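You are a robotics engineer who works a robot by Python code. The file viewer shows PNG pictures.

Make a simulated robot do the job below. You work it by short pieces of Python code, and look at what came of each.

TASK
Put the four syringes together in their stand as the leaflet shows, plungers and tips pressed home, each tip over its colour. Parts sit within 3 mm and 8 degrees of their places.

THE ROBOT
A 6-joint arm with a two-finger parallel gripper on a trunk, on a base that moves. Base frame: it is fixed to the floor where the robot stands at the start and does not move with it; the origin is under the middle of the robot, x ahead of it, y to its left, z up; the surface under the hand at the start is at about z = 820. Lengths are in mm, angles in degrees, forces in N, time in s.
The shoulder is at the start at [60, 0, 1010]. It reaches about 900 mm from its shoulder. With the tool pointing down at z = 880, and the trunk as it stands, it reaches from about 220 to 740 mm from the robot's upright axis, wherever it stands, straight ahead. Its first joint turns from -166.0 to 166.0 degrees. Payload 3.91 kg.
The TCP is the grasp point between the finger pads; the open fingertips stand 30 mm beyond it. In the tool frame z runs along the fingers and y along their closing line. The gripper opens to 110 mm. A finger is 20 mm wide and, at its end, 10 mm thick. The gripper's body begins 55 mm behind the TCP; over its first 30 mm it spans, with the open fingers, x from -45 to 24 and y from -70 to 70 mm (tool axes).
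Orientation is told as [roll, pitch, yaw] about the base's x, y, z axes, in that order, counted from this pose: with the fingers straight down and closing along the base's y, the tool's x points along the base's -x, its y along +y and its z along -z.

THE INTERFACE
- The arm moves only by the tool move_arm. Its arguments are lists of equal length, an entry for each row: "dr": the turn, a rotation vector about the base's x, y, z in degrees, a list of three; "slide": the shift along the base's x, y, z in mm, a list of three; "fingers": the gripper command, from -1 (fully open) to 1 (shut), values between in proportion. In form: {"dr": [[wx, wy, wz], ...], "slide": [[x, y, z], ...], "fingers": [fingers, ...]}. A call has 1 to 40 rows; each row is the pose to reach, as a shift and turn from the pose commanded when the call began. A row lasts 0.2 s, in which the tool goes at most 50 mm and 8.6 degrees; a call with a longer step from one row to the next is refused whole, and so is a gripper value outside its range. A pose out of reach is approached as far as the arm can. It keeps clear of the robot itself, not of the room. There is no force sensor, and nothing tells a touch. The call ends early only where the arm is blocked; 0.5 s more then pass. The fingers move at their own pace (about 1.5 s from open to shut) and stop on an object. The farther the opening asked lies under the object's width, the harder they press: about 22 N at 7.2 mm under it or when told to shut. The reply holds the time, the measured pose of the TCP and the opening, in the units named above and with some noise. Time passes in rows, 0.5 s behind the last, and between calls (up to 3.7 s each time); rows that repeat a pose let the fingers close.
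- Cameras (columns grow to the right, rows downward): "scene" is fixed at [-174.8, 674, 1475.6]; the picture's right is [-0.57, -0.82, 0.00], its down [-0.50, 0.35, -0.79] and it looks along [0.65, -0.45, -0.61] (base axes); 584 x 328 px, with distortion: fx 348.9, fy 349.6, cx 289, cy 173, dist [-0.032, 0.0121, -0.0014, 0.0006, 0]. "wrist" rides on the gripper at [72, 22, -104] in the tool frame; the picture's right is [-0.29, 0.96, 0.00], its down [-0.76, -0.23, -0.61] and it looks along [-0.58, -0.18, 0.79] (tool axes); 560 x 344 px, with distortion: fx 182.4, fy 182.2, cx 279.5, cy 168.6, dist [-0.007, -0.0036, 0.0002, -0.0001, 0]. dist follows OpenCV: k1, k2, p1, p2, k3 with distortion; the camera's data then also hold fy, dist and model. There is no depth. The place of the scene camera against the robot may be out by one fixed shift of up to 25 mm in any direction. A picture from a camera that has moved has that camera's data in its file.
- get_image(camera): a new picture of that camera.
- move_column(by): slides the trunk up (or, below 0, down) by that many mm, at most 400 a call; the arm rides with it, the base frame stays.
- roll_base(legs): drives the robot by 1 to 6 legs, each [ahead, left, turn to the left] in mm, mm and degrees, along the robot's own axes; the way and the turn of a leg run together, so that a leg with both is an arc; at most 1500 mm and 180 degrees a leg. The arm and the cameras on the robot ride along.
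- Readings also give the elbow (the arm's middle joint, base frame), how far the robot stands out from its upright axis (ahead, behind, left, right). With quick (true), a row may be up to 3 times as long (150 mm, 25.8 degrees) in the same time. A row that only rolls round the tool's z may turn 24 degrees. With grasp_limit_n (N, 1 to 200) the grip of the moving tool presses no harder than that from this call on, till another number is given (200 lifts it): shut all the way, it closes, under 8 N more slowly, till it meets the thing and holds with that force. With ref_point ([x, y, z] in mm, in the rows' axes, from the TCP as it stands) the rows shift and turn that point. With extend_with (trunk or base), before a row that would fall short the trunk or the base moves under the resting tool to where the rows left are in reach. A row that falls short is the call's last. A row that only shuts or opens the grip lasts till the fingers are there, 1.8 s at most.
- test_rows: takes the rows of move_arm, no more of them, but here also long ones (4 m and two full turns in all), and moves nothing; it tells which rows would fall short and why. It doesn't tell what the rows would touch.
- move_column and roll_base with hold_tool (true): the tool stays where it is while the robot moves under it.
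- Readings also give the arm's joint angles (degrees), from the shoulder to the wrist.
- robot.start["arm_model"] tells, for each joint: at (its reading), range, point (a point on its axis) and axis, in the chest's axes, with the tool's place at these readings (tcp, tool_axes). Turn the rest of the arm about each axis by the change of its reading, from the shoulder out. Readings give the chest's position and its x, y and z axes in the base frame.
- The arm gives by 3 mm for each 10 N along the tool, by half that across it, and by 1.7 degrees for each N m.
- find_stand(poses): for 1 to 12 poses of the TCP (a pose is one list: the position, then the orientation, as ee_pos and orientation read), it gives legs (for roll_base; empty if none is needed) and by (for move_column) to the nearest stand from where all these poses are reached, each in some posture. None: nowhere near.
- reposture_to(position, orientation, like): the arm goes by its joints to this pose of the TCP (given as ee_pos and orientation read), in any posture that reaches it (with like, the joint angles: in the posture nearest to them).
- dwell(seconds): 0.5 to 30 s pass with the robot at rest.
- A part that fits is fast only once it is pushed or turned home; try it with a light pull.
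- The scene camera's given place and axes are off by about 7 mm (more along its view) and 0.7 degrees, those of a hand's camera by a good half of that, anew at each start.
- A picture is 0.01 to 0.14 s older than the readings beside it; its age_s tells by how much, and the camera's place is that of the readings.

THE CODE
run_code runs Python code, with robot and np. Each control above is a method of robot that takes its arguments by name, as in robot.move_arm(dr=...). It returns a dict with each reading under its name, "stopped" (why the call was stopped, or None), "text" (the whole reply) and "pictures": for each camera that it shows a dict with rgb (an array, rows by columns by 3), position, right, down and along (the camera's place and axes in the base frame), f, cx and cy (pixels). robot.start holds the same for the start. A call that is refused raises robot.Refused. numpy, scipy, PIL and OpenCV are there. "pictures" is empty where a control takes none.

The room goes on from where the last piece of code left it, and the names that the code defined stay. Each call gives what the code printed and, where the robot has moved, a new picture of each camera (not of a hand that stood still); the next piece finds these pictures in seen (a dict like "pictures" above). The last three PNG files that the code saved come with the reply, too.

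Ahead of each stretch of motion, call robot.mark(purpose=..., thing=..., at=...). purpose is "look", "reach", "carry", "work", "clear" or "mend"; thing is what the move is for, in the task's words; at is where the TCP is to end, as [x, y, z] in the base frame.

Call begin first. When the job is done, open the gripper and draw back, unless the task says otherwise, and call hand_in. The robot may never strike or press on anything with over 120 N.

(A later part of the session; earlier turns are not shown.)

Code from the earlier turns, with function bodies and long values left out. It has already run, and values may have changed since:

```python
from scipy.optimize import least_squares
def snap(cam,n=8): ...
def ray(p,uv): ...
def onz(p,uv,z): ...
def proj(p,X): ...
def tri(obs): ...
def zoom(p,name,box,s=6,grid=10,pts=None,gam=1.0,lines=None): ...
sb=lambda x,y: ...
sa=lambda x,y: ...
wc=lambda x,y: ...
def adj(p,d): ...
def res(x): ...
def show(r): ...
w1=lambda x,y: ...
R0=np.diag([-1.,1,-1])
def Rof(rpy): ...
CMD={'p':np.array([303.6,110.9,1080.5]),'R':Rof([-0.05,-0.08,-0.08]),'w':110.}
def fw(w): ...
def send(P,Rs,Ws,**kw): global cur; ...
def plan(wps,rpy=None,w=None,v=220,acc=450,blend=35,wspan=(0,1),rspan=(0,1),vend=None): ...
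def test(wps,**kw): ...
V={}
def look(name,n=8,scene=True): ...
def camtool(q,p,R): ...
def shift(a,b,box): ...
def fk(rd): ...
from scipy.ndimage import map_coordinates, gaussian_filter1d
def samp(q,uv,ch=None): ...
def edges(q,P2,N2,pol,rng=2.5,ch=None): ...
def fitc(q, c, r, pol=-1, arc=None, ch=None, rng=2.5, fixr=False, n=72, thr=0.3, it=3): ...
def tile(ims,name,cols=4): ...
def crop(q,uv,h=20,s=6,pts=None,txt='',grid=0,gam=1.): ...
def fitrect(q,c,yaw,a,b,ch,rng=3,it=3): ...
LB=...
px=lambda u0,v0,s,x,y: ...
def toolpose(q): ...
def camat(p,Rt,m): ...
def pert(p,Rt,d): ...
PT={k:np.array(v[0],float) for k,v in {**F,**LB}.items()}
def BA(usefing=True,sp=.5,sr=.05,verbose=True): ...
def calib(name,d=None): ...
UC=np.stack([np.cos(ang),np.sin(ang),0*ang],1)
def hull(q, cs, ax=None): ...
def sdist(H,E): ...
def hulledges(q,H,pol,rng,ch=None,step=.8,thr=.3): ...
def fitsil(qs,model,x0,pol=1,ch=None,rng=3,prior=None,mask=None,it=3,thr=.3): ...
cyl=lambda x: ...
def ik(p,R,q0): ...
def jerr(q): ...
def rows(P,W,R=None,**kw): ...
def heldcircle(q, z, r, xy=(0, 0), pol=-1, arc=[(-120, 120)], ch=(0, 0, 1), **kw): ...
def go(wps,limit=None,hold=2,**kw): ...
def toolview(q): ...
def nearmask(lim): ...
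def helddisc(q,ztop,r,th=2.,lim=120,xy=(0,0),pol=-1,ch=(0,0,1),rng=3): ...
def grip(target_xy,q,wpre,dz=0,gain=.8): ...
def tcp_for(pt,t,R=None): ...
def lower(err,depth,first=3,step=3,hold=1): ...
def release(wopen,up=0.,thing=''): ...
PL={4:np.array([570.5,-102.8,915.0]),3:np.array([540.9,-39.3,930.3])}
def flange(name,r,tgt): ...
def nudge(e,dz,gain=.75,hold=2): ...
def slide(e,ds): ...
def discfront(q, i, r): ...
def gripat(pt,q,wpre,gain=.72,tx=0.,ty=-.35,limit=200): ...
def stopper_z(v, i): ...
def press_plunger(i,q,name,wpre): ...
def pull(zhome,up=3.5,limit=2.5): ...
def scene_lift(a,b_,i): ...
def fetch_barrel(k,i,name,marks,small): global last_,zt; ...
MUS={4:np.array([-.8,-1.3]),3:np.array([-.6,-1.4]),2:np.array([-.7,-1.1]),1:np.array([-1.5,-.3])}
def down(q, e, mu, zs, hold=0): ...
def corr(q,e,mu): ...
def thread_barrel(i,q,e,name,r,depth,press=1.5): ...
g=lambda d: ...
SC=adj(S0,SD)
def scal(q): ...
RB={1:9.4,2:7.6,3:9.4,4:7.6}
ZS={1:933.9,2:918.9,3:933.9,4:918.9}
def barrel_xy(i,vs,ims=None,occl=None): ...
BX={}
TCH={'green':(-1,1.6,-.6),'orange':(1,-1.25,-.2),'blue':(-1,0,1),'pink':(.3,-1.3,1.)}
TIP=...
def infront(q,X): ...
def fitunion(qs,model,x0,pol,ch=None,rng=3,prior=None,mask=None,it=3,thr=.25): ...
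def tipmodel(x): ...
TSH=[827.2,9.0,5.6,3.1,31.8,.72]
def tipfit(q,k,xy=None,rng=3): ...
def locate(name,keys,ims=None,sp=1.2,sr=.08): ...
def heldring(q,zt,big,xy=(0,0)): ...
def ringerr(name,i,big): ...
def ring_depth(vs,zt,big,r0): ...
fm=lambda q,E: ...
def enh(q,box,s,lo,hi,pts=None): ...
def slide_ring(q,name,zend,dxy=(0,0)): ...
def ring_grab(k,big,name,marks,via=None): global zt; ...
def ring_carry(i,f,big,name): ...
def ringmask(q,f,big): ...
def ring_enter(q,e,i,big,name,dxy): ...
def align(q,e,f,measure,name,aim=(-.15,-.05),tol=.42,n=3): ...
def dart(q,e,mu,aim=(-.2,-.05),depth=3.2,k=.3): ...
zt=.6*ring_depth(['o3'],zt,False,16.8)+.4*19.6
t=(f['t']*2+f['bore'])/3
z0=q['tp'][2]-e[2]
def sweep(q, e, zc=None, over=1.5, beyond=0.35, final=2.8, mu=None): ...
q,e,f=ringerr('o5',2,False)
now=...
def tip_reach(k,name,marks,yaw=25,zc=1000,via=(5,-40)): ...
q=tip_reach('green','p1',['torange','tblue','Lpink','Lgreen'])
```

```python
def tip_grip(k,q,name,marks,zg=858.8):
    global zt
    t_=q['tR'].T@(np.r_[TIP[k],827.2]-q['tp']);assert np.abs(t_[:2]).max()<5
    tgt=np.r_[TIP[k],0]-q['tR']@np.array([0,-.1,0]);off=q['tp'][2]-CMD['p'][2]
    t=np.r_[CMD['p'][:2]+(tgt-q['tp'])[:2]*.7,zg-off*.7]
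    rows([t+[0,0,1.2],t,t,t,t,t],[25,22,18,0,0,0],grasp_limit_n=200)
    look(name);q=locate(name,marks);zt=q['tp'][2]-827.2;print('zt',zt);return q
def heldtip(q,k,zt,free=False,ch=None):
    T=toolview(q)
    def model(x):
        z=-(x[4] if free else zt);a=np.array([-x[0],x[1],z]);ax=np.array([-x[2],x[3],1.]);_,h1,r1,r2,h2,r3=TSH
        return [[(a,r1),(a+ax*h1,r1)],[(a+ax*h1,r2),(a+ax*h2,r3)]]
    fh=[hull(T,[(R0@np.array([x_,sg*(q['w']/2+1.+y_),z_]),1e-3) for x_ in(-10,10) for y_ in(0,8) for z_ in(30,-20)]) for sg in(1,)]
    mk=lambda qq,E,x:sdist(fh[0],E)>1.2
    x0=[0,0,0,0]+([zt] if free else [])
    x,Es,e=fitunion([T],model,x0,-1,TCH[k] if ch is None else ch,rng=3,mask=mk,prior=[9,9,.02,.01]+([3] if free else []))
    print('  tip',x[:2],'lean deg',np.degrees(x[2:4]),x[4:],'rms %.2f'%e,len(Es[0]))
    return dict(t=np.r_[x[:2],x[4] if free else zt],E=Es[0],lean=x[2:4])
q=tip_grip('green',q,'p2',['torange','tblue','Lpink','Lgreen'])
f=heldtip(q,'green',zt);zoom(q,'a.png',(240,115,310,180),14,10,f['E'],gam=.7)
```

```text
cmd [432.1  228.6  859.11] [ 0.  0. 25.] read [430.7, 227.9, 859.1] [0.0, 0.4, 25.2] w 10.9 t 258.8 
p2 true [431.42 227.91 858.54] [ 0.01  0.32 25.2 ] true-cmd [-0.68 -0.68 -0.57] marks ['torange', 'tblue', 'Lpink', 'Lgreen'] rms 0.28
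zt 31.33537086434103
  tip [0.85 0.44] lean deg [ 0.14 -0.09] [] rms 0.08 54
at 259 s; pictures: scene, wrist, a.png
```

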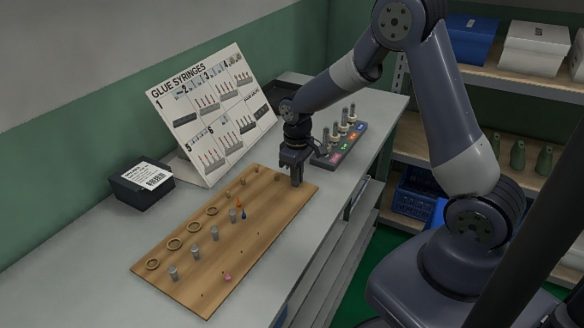

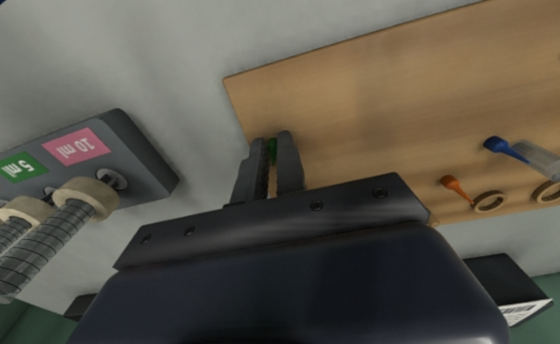

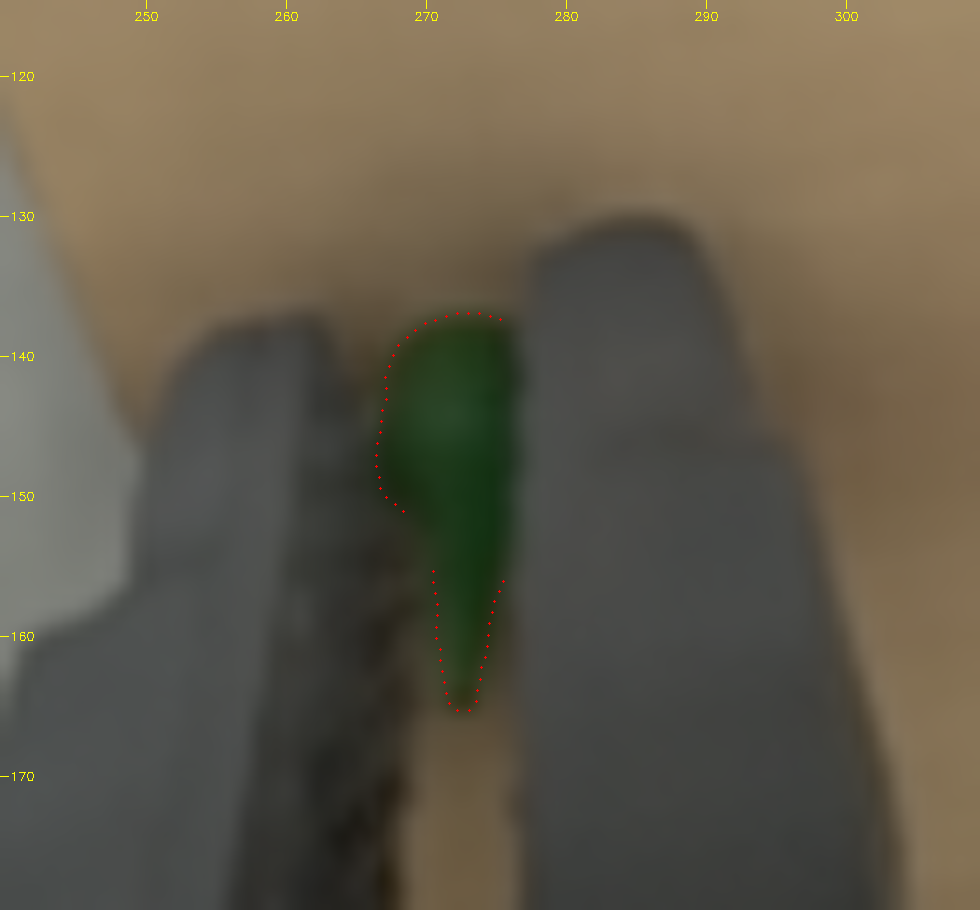

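```python
ZN={i:ZS[i]+7.5 for i in ZS}
def tip_carry(k,i,f,name,zc=1000):
    T=tcp_for(np.r_[PL[i][:2],ZN[i]+19],[f['t'][0],0,zt],Rof([0,0,25]))-np.r_[MUS[i],.4]
    robot.mark(purpose='carry',thing=k+' tip',at=[T[0],T[1],ZS[i]+zt])
    p=CMD['p'];d=T[:2]-p[:2];L_=np.linalg.norm(d);d/=L_
    go([[*p[:2],915],[*(p[:2]+d*min(110,L_*.35)),zc],[*T[:2],max(zc,T[2]+14)],T],blend=30,v=230,rpy=[0,0,25],rspan=(.15,.75))
    look(name,n=20);q=locate(name,list(LB));return q
q=tip_carry('green',2,f,'p3')
f=heldtip(q,'green',zt)
pts=np.r_[proj(q,np.r_[PL[2][:2],ZS[2]]+7.6*UC[::4]),proj(q,np.r_[PL[2][:2],ZN[2]]+2*UC[::10])]
tile([enh(q,(250,100,300,170),14,20,130),enh(q,(250,100,300,170),14,20,130,np.r_[pts,f['E']])],'a.png')
zoom(q,'b.png',(150,60,400,200),6,10)
```

```text
cmd [512.67  25.37 976.34] [ 0.  0. 25.] read [509.8, 22.2, 976.0] [0.0, 0.4, 25.2] w 10.9 t 261.3 
p3 true [510.66  22.72 975.61] [ 0.01  0.26 25.2 ] true-cmd [-2.01 -2.65 -0.73] marks ['Lpink', 'Lgreen', 'Lor', 'Lblue'] rms 0.19
  tip [0.78 0.22] lean deg [0.48 0.39] [] rms 0.09 56
at 261 s; pictures: scene, wrist, a.png, b.png
```

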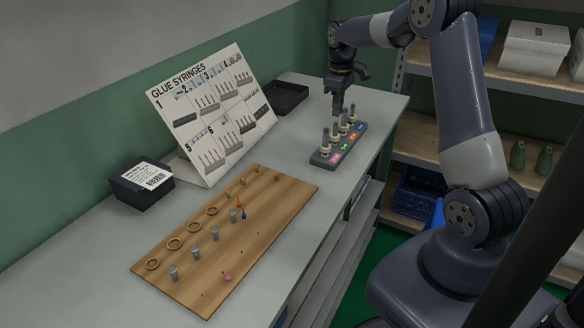

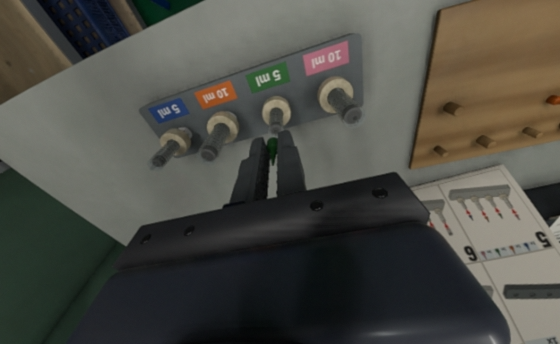

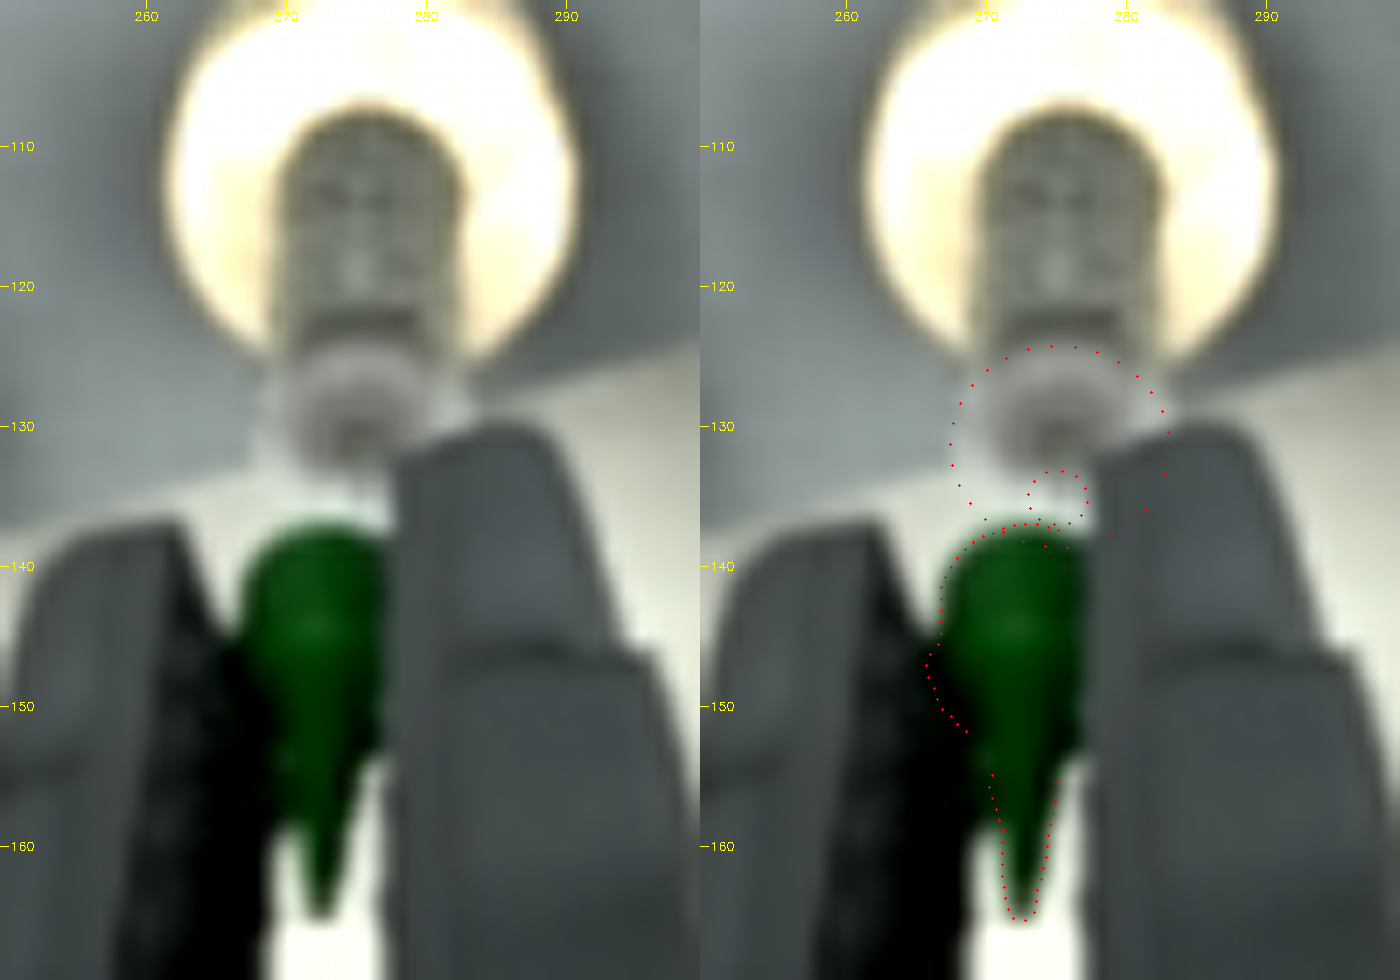

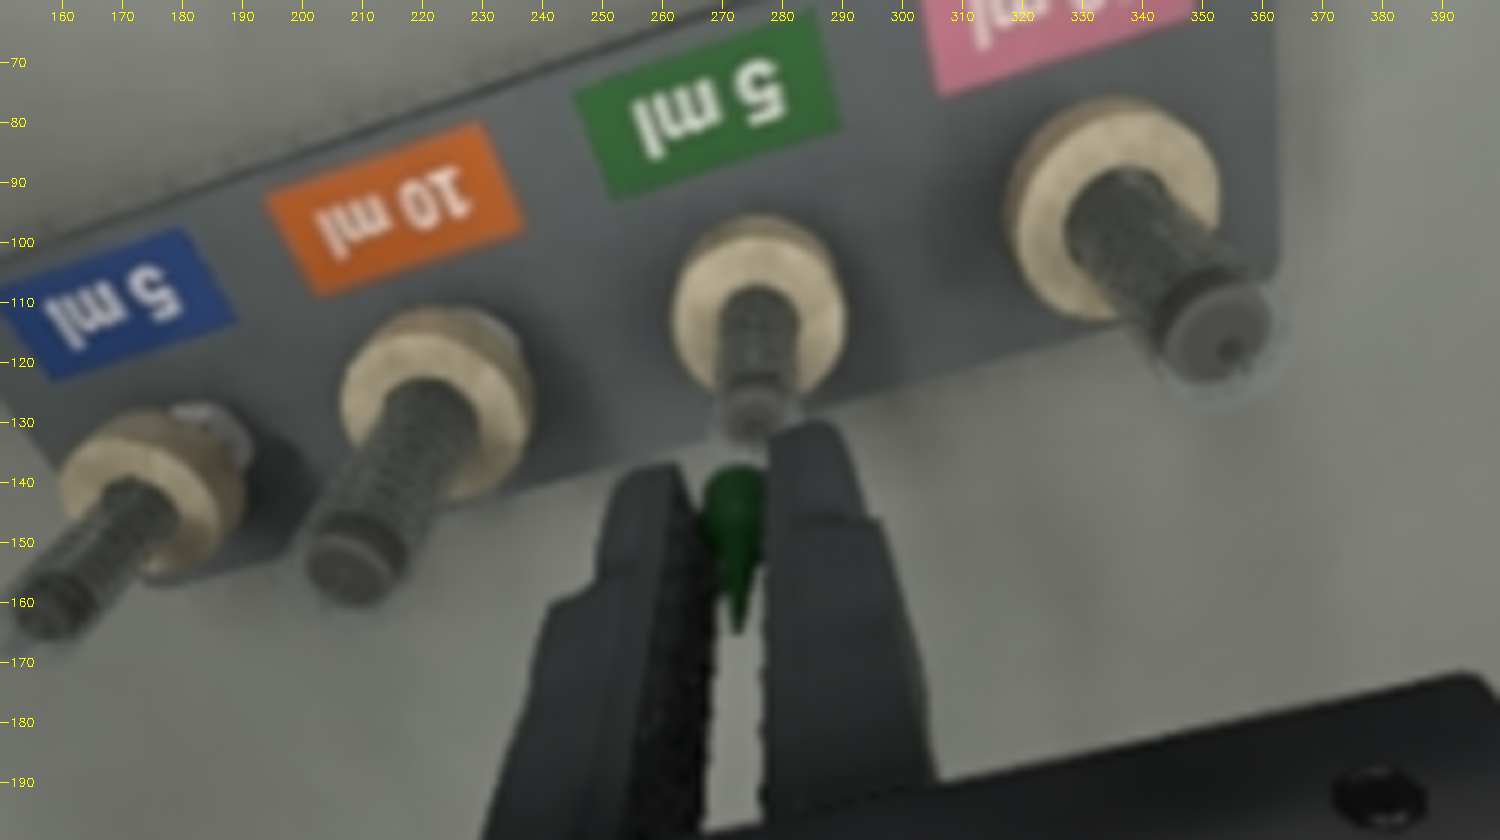

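```python
def shoulder(v,i,arc=[(-95,95)],fixr=True,r=None,ims=None,c0=None):
    q=V[v];f=fitc(q,np.r_[PL[i][:2] if c0 is None else c0,ZS[i]],RB[i] if r is None else r,-1,arc=arc,fixr=fixr,rng=1.8,thr=.2,ch=(.2,.3,.5))
    if ims is not None: ims.append(enh(q,tuple(int(x) for x in(f['uv'][0]-16,f['uv'][1]-16,f['uv'][0]+16,f['uv'][1]+16)),9,30,140,f['E']))
    return f
ims=[]
for v,i,ref in(('j3',2,(-.08,-.39)),('l3',2,(-.08,-.39)),('k3',2,(-.08,-.39)),('m3',2,(-.08,-.39)),('l3',4,(.57,-.2)),('n4',3,None),('o4',1,None),('p3',1,None),('p3',3,None),('p3',2,None)):
    f=shoulder(v,i,ims=ims,arc=[(-60,60)]);print(v,i,f['c'][:2]-PL[i][:2],'ref',ref,round(f['rms'],2))
tile(ims,'a.png',5)
```

```text
j3 2 [-0.22  0.32] ref (-0.08, -0.39) 0.2
l3 2 [-0.05 -0.13] ref (-0.08, -0.39) 0.19
k3 2 [-0.16 -0.7 ] ref (-0.08, -0.39) 0.09
m3 2 [-0.14 -0.41] ref (-0.08, -0.39) 0.1
l3 4 [0.2  0.09] ref (0.57, -0.2) 0.1
n4 3 [-0.14 -0.28] ref None 0.09
o4 1 [-0.12  0.15] ref None 0.09
p3 1 [0.09 0.22] ref None 0.12
p3 3 [-0.59 -0.16] ref None 0.09
p3 2 [-0.29  0.61] ref None 0.19
at 261 s; pictures: a.png
```

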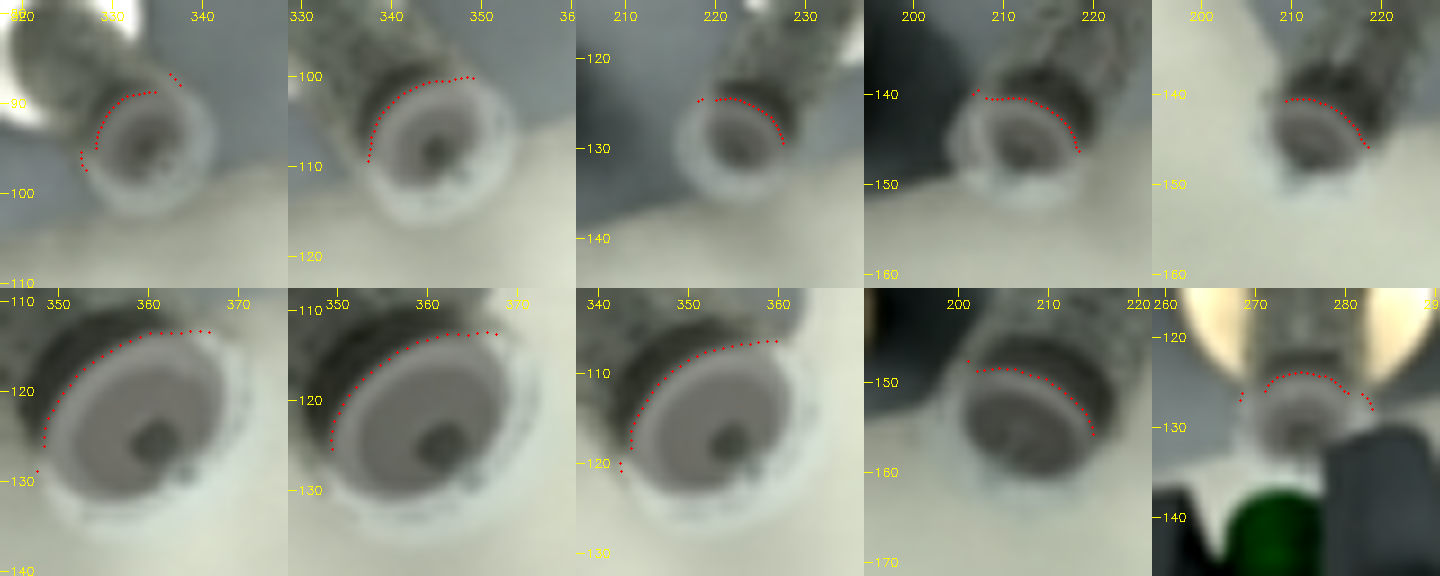

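```python
NZ={2:PL[2][:2]+[-.05,.1]}
HT=np.array([.8,.1,zt])
def tiperr(name,i):
    look(name);q=locate(name,list(LB));e=q['tp']+q['tR']@HT-np.r_[NZ[i],ZN[i]];print('  hub bottom err',e);return q,e
e=q['tp']+q['tR']@HT-np.r_[NZ[2],ZN[2]];print(e)
now=(q['tp']-q['cmd'][0])[:2];z0=q['tp'][2]-e[2]
down(q,e,.25*now+.75*MUS[2],[z0+h for h in(14,10,6.5,4,2.7)],hold=1)
q,e=tiperr('p4',2)
tile([enh(q,(250,105,300,175),12,20,130)],'a.png')
```

```text
[-1.39 -1.6  17.88]
cmd [513.33  26.1  960.03] [ 0.  0. 25.] read [511.8, 23.7, 960.3] [0.1, 0.4, 25.1] w 10.9 t 262.9 
p4 true [512.57  24.51 960.24] [ 0.08  0.27 25.21] true-cmd [-0.76 -1.59  0.21] marks ['Lpink', 'Lgreen', 'Lor', 'Lblue'] rms 0.13
  hub bottom err [0.5  0.22 2.51]
at 263 s; pictures: scene, wrist, a.png
```

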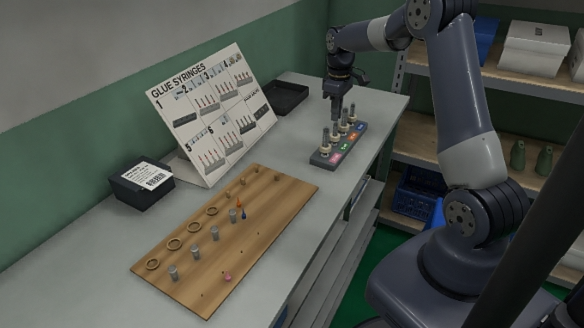

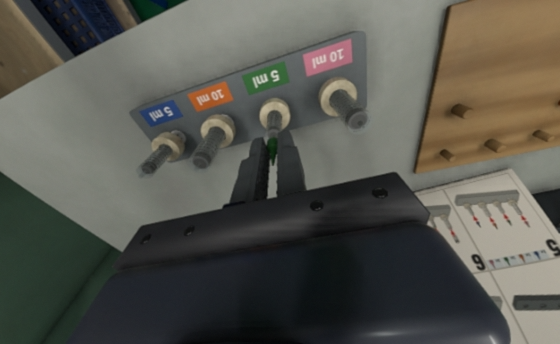

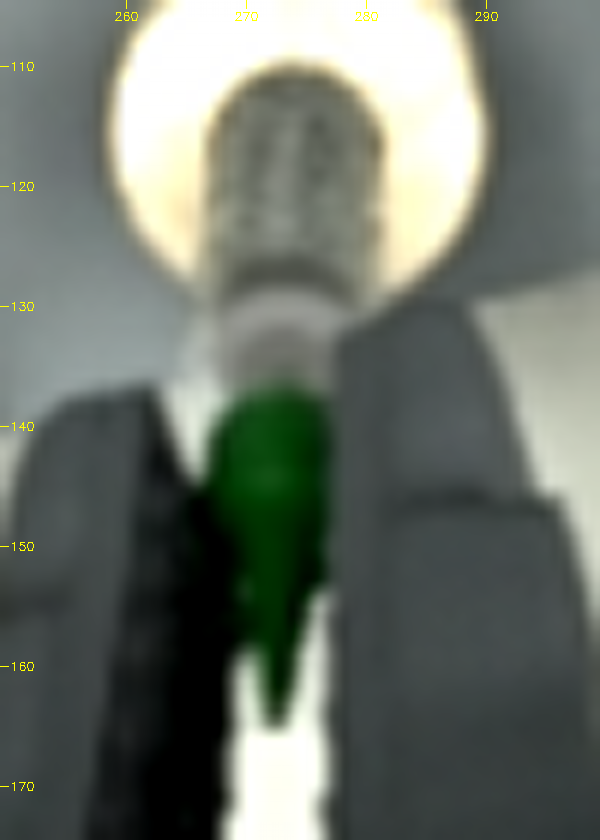

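```python
sweep(q,e,over=1.3,beyond=.15,final=3.3,mu=MUS[2])
q,e=tiperr('p5',2)
tile([enh(q,(250,105,300,175),12,20,130)],'a.png')
```

```text
cmd [512.68  25.66 954.43] [ 0.  0. 25.] read [511.6, 23.7, 955.9] [0.0, 0.4, 25.1] w 10.9 t 264.2 
p5 true [512.22  24.3  956.09] [-0.01  0.19 25.22] true-cmd [-0.45 -1.37  1.66] marks ['Lpink', 'Lgreen', 'Lor', 'Lblue'] rms 0.13
  hub bottom err [ 0.21 -0.01 -1.65]
at 264 s; pictures: scene, wrist, a.png
```

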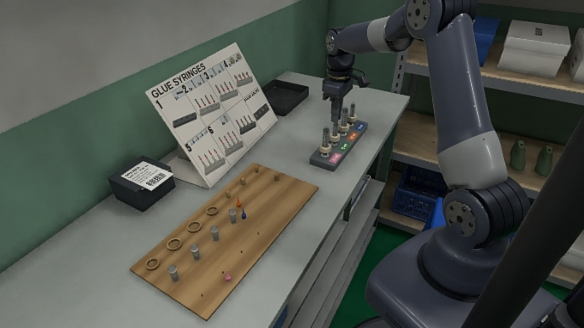

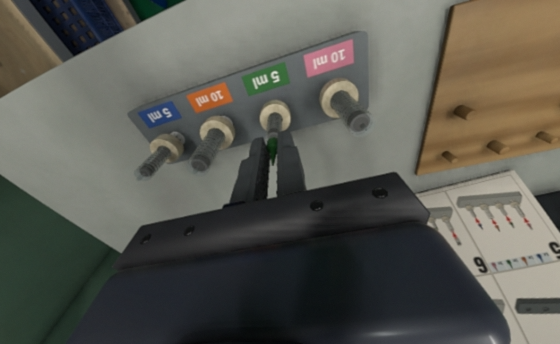

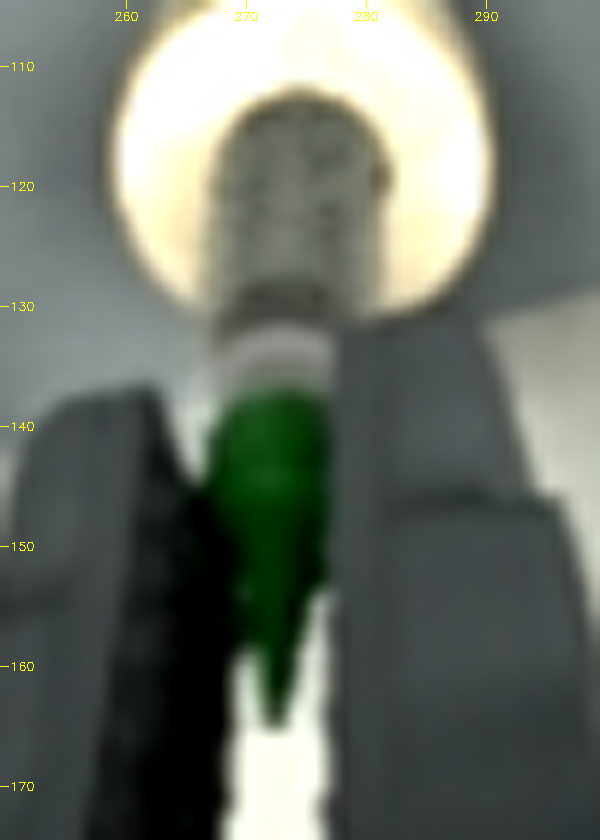

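```python
ims=[]
for v,i in(('m5s',3),('m5s',4),('o5s',4),('k4p',3),('k4p',4),('j4p',4)):
    q_=V[v];off=np.array([.57,-.2]) if i==4 and v!='o5s' else np.zeros(2)
    ax=proj(q_,[[*(PL[i][:2]+off),ZS[i]+z] for z in(0,2,4,6,8,10)]);u,vv=ax[2].astype(int)
    ims.append(enh(q_,(u-16,vv-16,u+16,vv+16),14,55,125,ax))
tile(ims,'a.png',3)
```

```text
at 264 s; pictures: a.png
```

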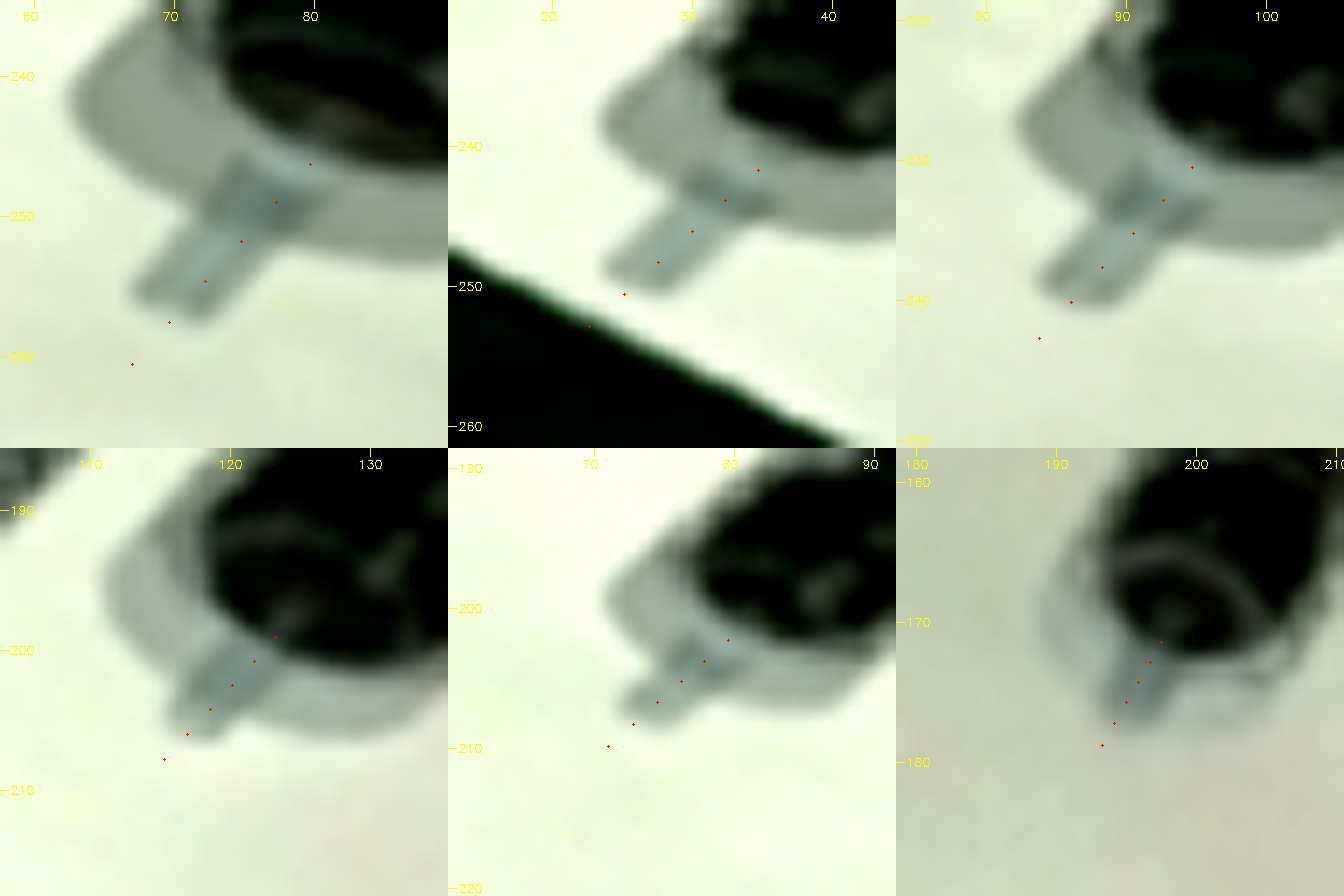

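```python
ZN={i:ZS[i]+7. for i in ZS}
robot.mark(purpose='work',thing='green tip',at=[512,24,950])
b=np.r_[CMD['p'][:2]+[-.1,0],0]
rows([b+[0,0,z] for z in(953,951.5,951.5)],[0]*3)
q,e=tiperr('p6',2)
if e[2]<-3:
    rows([b+[0,0,z] for z in(949,946.5,944,944)],[0]*4)
    q,e=tiperr('p7',2)
f=heldtip(q,'green',zt)
tile([enh(q,(250,105,300,175),12,20,130)],'a.png')
```

```text
cmd [512.58  25.66 951.5 ] [ 0.  0. 25.] read [511.7, 24.8, 954.6] [-0.1, 0.3, 25.1] w 10.9 t 264.8 
p6 true [512.48  24.9  954.25] [-0.06  0.15 25.2 ] true-cmd [-0.1  -0.77  2.75] marks ['Lpink', 'Lgreen', 'Lor', 'Lblue'] rms 0.09
  hub bottom err [ 0.5   0.57 -2.99]
  tip [0.77 0.19] lean deg [0.52 0.43] [] rms 0.10 56
at 265 s; pictures: scene, wrist, a.png
```

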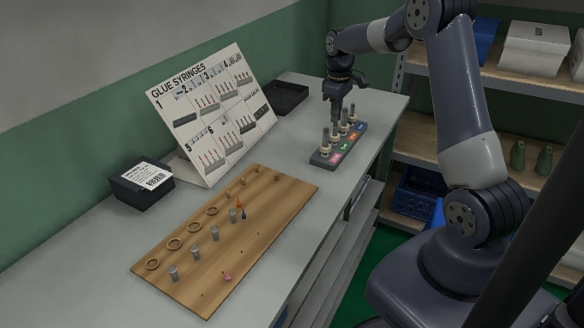

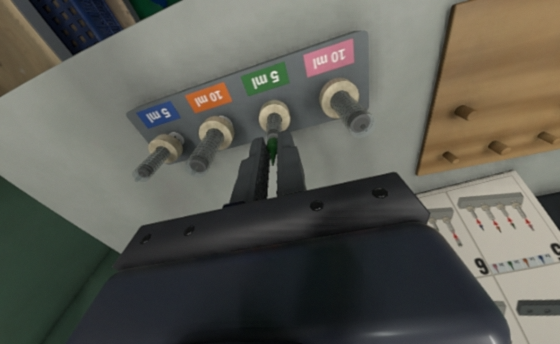

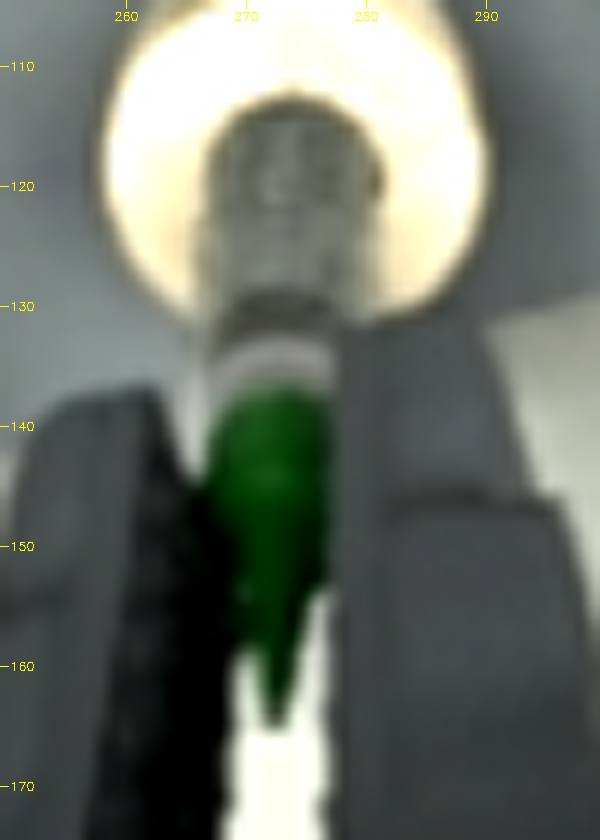

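```python
b=np.r_[CMD['p'][:2]+[-.4,-.4],0]
rows([b+[0,0,z] for z in(949,946.5,944,944)],[0]*4)
q,e=tiperr('p7',2)
f=heldtip(q,'green',zt)
tile([enh(q,(250,105,300,175),12,20,130)],'a.png')
```

```text
cmd [512.18  25.26 944.  ] [ 0.  0. 25.] read [512.0, 23.8, 950.9] [-0.1, 0.0, 25.1] w 10.9 t 265.8 
p7 true [512.33  24.67 950.38] [-0.09  0.11 25.21] true-cmd [ 0.15 -0.6   6.38] marks ['Lpink', 'Lgreen', 'Lor', 'Lblue'] rms 0.11
  hub bottom err [ 0.38  0.34 -6.86]
  tip [0.78 0.2 ] lean deg [0.55 0.45] [] rms 0.12 56
at 266 s; pictures: scene, wrist, a.png
```

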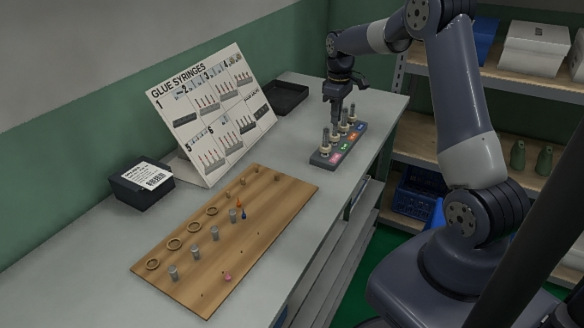

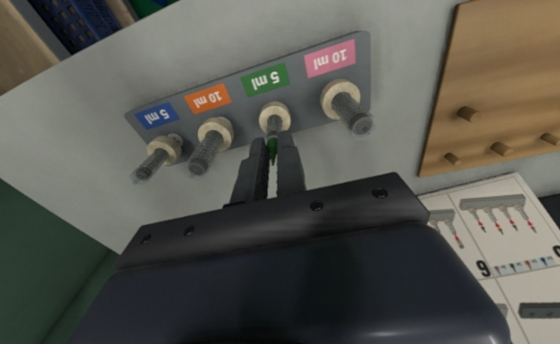

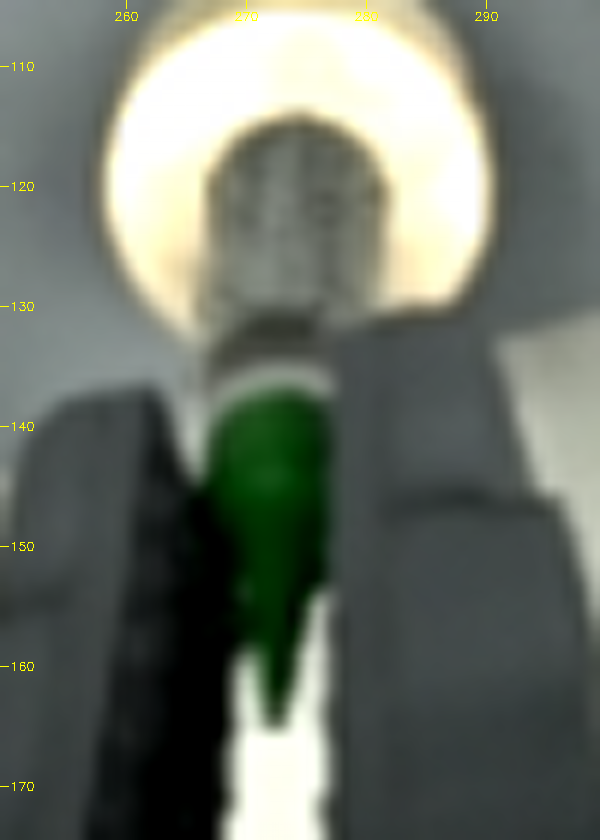

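```python
def ringtop(v,i):
    # apparent height of the ring's top on the syringe's axis
    q=V[v];ro=[18.5,16.75][i%2==0];f=fitc(q,np.r_[PL[i][:2],872.6],ro,-1,arc=[(-115,115)],ch=(1,0,-.6),rng=3.5)
    d=q['position']-f['c'];h=np.linalg.norm(d[:2]);off=(f['c'][:2]-PL[i][:2])@d[:2]/h;return 872.6-off*d[2]/h,f['r']
def scene_ring(a,b_,i):
    u,v=proj(SC,np.r_[PL[i][:2],866.])[0].round().astype(int);cs=[]
    for n_ in(a,b_):
        im=V[n_]['S']['f32'][v-7:v+7,u-7:u+8];w_=np.clip(im[...,0]-im[...,2]-12,0,None);cs.append((w_.sum(1)@np.arange(14))/w_.sum())
    tile([zoom(V[n_]['S'],None,(u-14,v-34,u+14,v+14),14,0) for n_ in(a,b_)],'b.png')
    print('scene ring rise px %.2f'%(cs[0]-cs[1]));return cs[0]-cs[1]
def tip_pull(q,i,pname,name,up=5.5):
    zh=q['tp'][2];b=np.r_[CMD['p'][:2],zh]
    rows([b+[0,0,d] for d in(-3,0,2.7,up,up)],[0]*5)
    q,e=tiperr(name,i);print('hand rose %.2f'%(q['tp'][2]-zh),'ring',ringtop(pname,i),ringtop(name,i));r_=scene_ring(pname,name,i)
    tile([enh(V[v],(250,95,300,175),10,20,160) for v in(pname,name)],'a.png');return q,zh,r_
q,zh,r_=tip_pull(q,2,'p7','p8')
```

```text
cmd [512.18  25.26 955.88] [ 0.  0. 25.] read [510.5, 24.5, 956.4] [-0.1, 0.4, 25.2] w 10.9 t 266.9 
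p8 true [511.87  25.64 954.51] [-0.03  0.31 25.22] true-cmd [-0.31  0.38 -1.37] marks ['Lpink', 'Lgreen', 'Lor', 'Lblue'] rms 0.15
  hub bottom err [-0.19  1.29 -2.72]
hand rose 4.13 ring (np.float64(873.203713284889), np.float64(16.750722233948306)) (np.float64(876.4478770529186), np.float64(17.13956115603725))
scene ring rise px 1.37
at 267 s; pictures: scene, wrist, b.png, a.png
```

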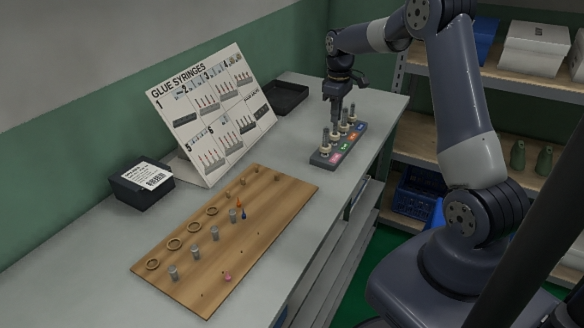

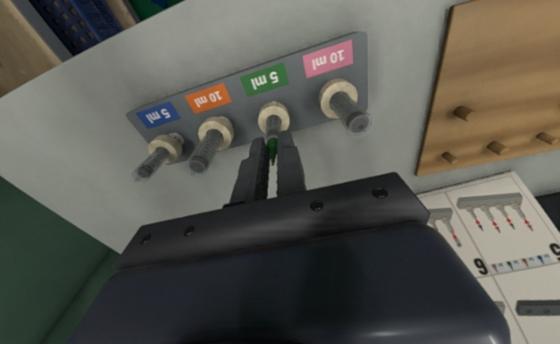

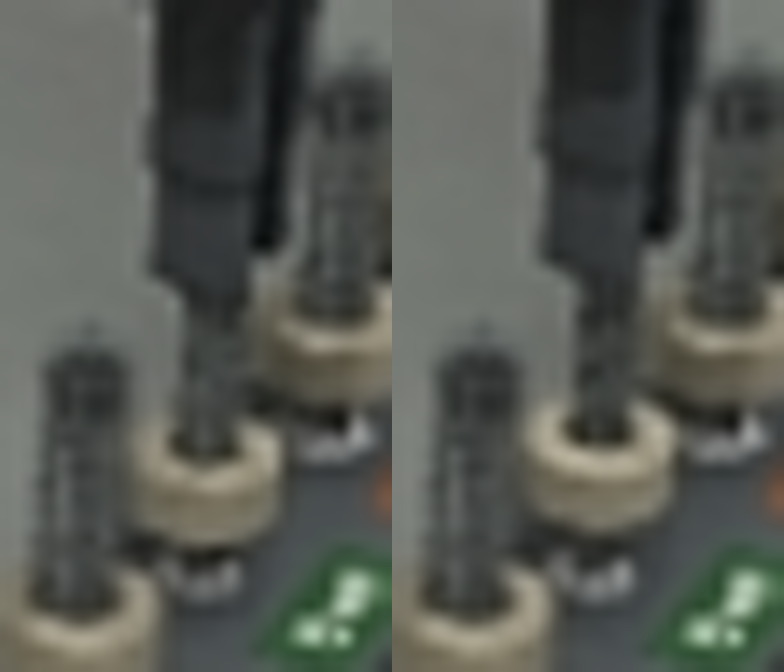

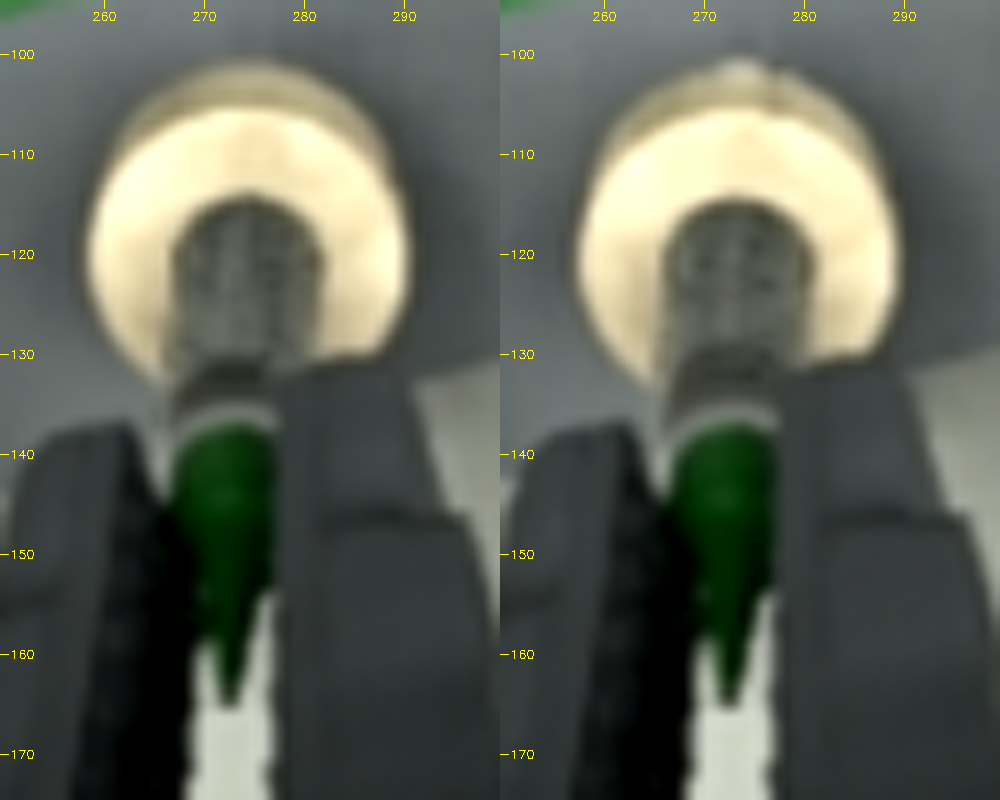

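```python
def tip_leave(q,i,zh,k):
    robot.mark(purpose='clear',thing=k+' tip',at=[*CMD['p'][:2],1005])
    e=(q['tp']+q['tR']@HT)[:2]-PL[i][:2];now=(q['tp']-q['cmd'][0])[:2]
    b=np.r_[CMD['p'][:2]-e*.7+.3*(now-MUS[i]),zh]
    rows([b+[0,0,d] for d in(2,-1,-1,-.5,0,0)],[0,0,0,14,20,26])
tip_leave(q,2,zh,'green')
q=tip_reach('orange','r1',['tblue'],zc=1005,via=(15,-45))
zoom(q,'b.png',(180,20,480,220),4,20)
```

```text
cmd [512.46  24.73 950.38] [ 0.  0. 25.] read [511.0, 23.7, 950.8] [0.3, 0.1, 25.1] w 25.7 t 268.4 
cmd [446.74 404.6  862.5 ] [ 0.  0. 25.] read [445.8, 404.0, 862.7] [0.1, 0.1, 25.0] w 25.7 t 272.5 
r1 true [446.47 404.1  863.51] [ 0.11  0.11 25.23] true-cmd [-0.27 -0.49  1.01] marks ['tblue'] rms 0.05
in tool [ 1.39 -0.28 36.31]
at 273 s; pictures: scene, wrist, a.png, b.png
```

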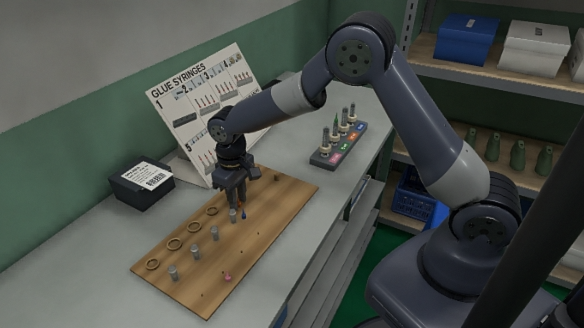

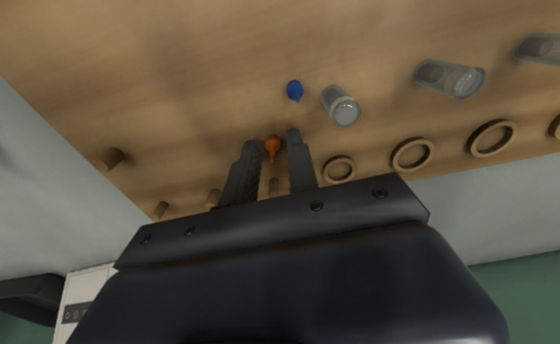

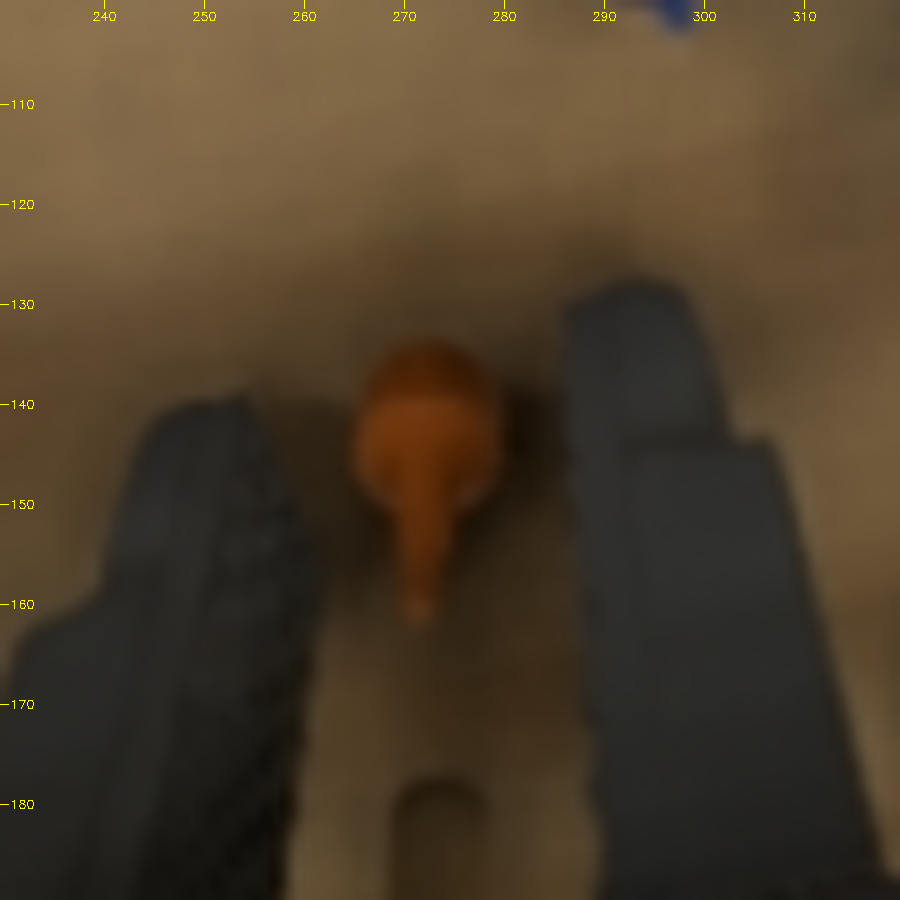

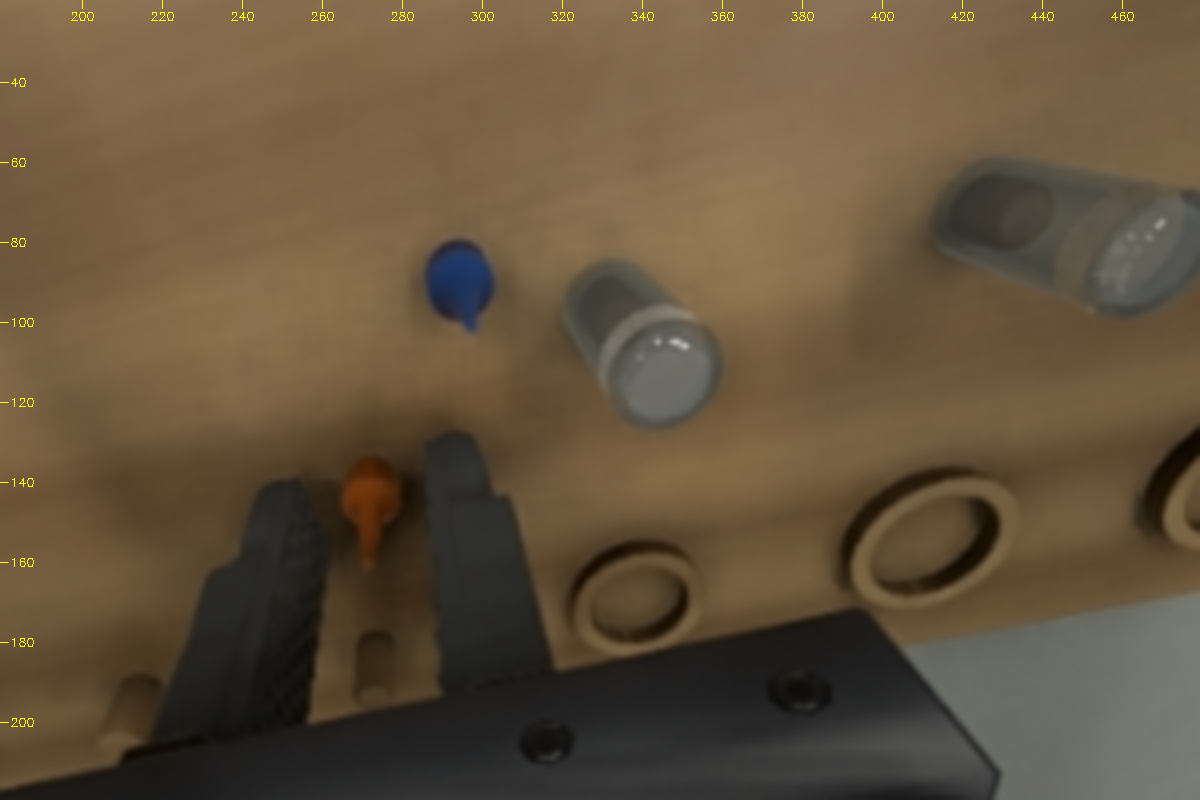

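```python
def samp(q,uv,ch=None):
    im=q['f32']
    if ch is None: g=im.mean(2)
    elif callable(ch): g=ch(im)
    else: g=im@np.array(ch,np.float32)
    return map_coordinates(g,[uv[...,1],uv[...,0]],order=3,mode='nearest')
TCH['orange']=lambda im:200*(im[...,0]-im[...,1]*.9-im[...,2]*.5)/(im.sum(2)+25)
def holder(q,k,c=None,rr=None):
    ri,ro=HR[k] if rr is None else rr;c=PT[k] if c is None else c
    a=fitc(q,c,ri,1,arc=[(115,245)],fixr=True,rng=2.5,it=2);b=fitc(q,c,ro,-1,arc=[(-65,65)],fixr=True,rng=2.5,it=2)
    if a is None or b is None:return None
    A=onz(q,a['E'],c[2])[:,:2];B=onz(q,b['E'],c[2])[:,:2]
    o_=least_squares(lambda x:np.r_[np.linalg.norm(A-x[:2],axis=1)-ri-x[2],np.linalg.norm(B-x[:2],axis=1)-ro-x[2]],np.r_[c[:2],0],loss='cauchy',f_scale=.25)
    cc=np.r_[o_.x[:2],c[2]];return dict(c=cc,uv=proj(q,cc)[0],dr=o_.x[2],E=np.r_[a['E'],b['E']],rms=np.median(np.abs(o_.fun)))
HR={'H4':(11.1,14.1),'H3':(13.1,16.1),'H2':(13.1,16.1),'H1':(11.1,14.1)};ims=[]
for k,vs in(('H4',['c1','e1','f1','j1','i1','l1','l2','k3']),('H3',['e1','d1','i1','l1','l2','k1','m1']),('H2',['i1','i2','l1','k1','k3'])):
    PT[k]=np.r_[PT['P'+k[1]][:2],831.];ob=[]
    for v in vs:
        uv=proj(V[v],PT[k])[0]
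        if not(infront(V[v],PT[k]) and 22<uv[0]<535 and 20<uv[1]<200):continue
        f_=holder(V[v],k)
        if f_ and f_['rms']<.25: ob.append((V[v],f_['uv']));print(k,v,f_['c'][:2]-PT[k][:2],'%.2f %.2f'%(f_['dr'],f_['rms']));ims.append(crop(V[v],f_['uv'],24,4,f_['E'],v+k))
    if len(ob)>1:
        X_,rs=tri(ob);print(k,X_,X_-PT[k]);PT[k]=X_
tile(ims,'a.png',7)
```

```text
H4 c1 [ 0.58 -0.15] 0.93 0.07
H4 e1 [ 0.74 -0.42] 0.97 0.05
H4 f1 [0.02 1.41] 1.03 0.06
H4 j1 [0.06 1.56] 1.00 0.06
H4 i1 [0.12 0.25] 0.95 0.04
H4 l1 [0.95 1.82] 1.08 0.07
H4 l2 [0.84 1.71] 1.08 0.07
H4 k3 [0.14 2.98] 1.00 0.11
H4 [466.01 469.9  832.41] [-0.14  0.14  1.41]
H3 e1 [ 0.44 -0.19] 0.90 0.08
H3 d1 [ 0.68 -0.62] 1.03 0.09
H3 i1 [-0.09  0.56] 0.99 0.06
H3 l1 [0.59 2.66] 1.15 0.05
H3 l2 [0.45 2.33] 1.10 0.06
H3 k1 [-0.25  1.09] 1.04 0.08
H3 [440.25 529.57 832.28] [-0.18  0.04  1.28]
H2 i1 [-0.2   1.19] 1.05 0.07
H2 i2 [-0.21  1.43] 1.07 0.06
H2 [414.23 554.27 863.87] [ -0.22 -34.92  32.87]
at 273 s; pictures: a.png
```

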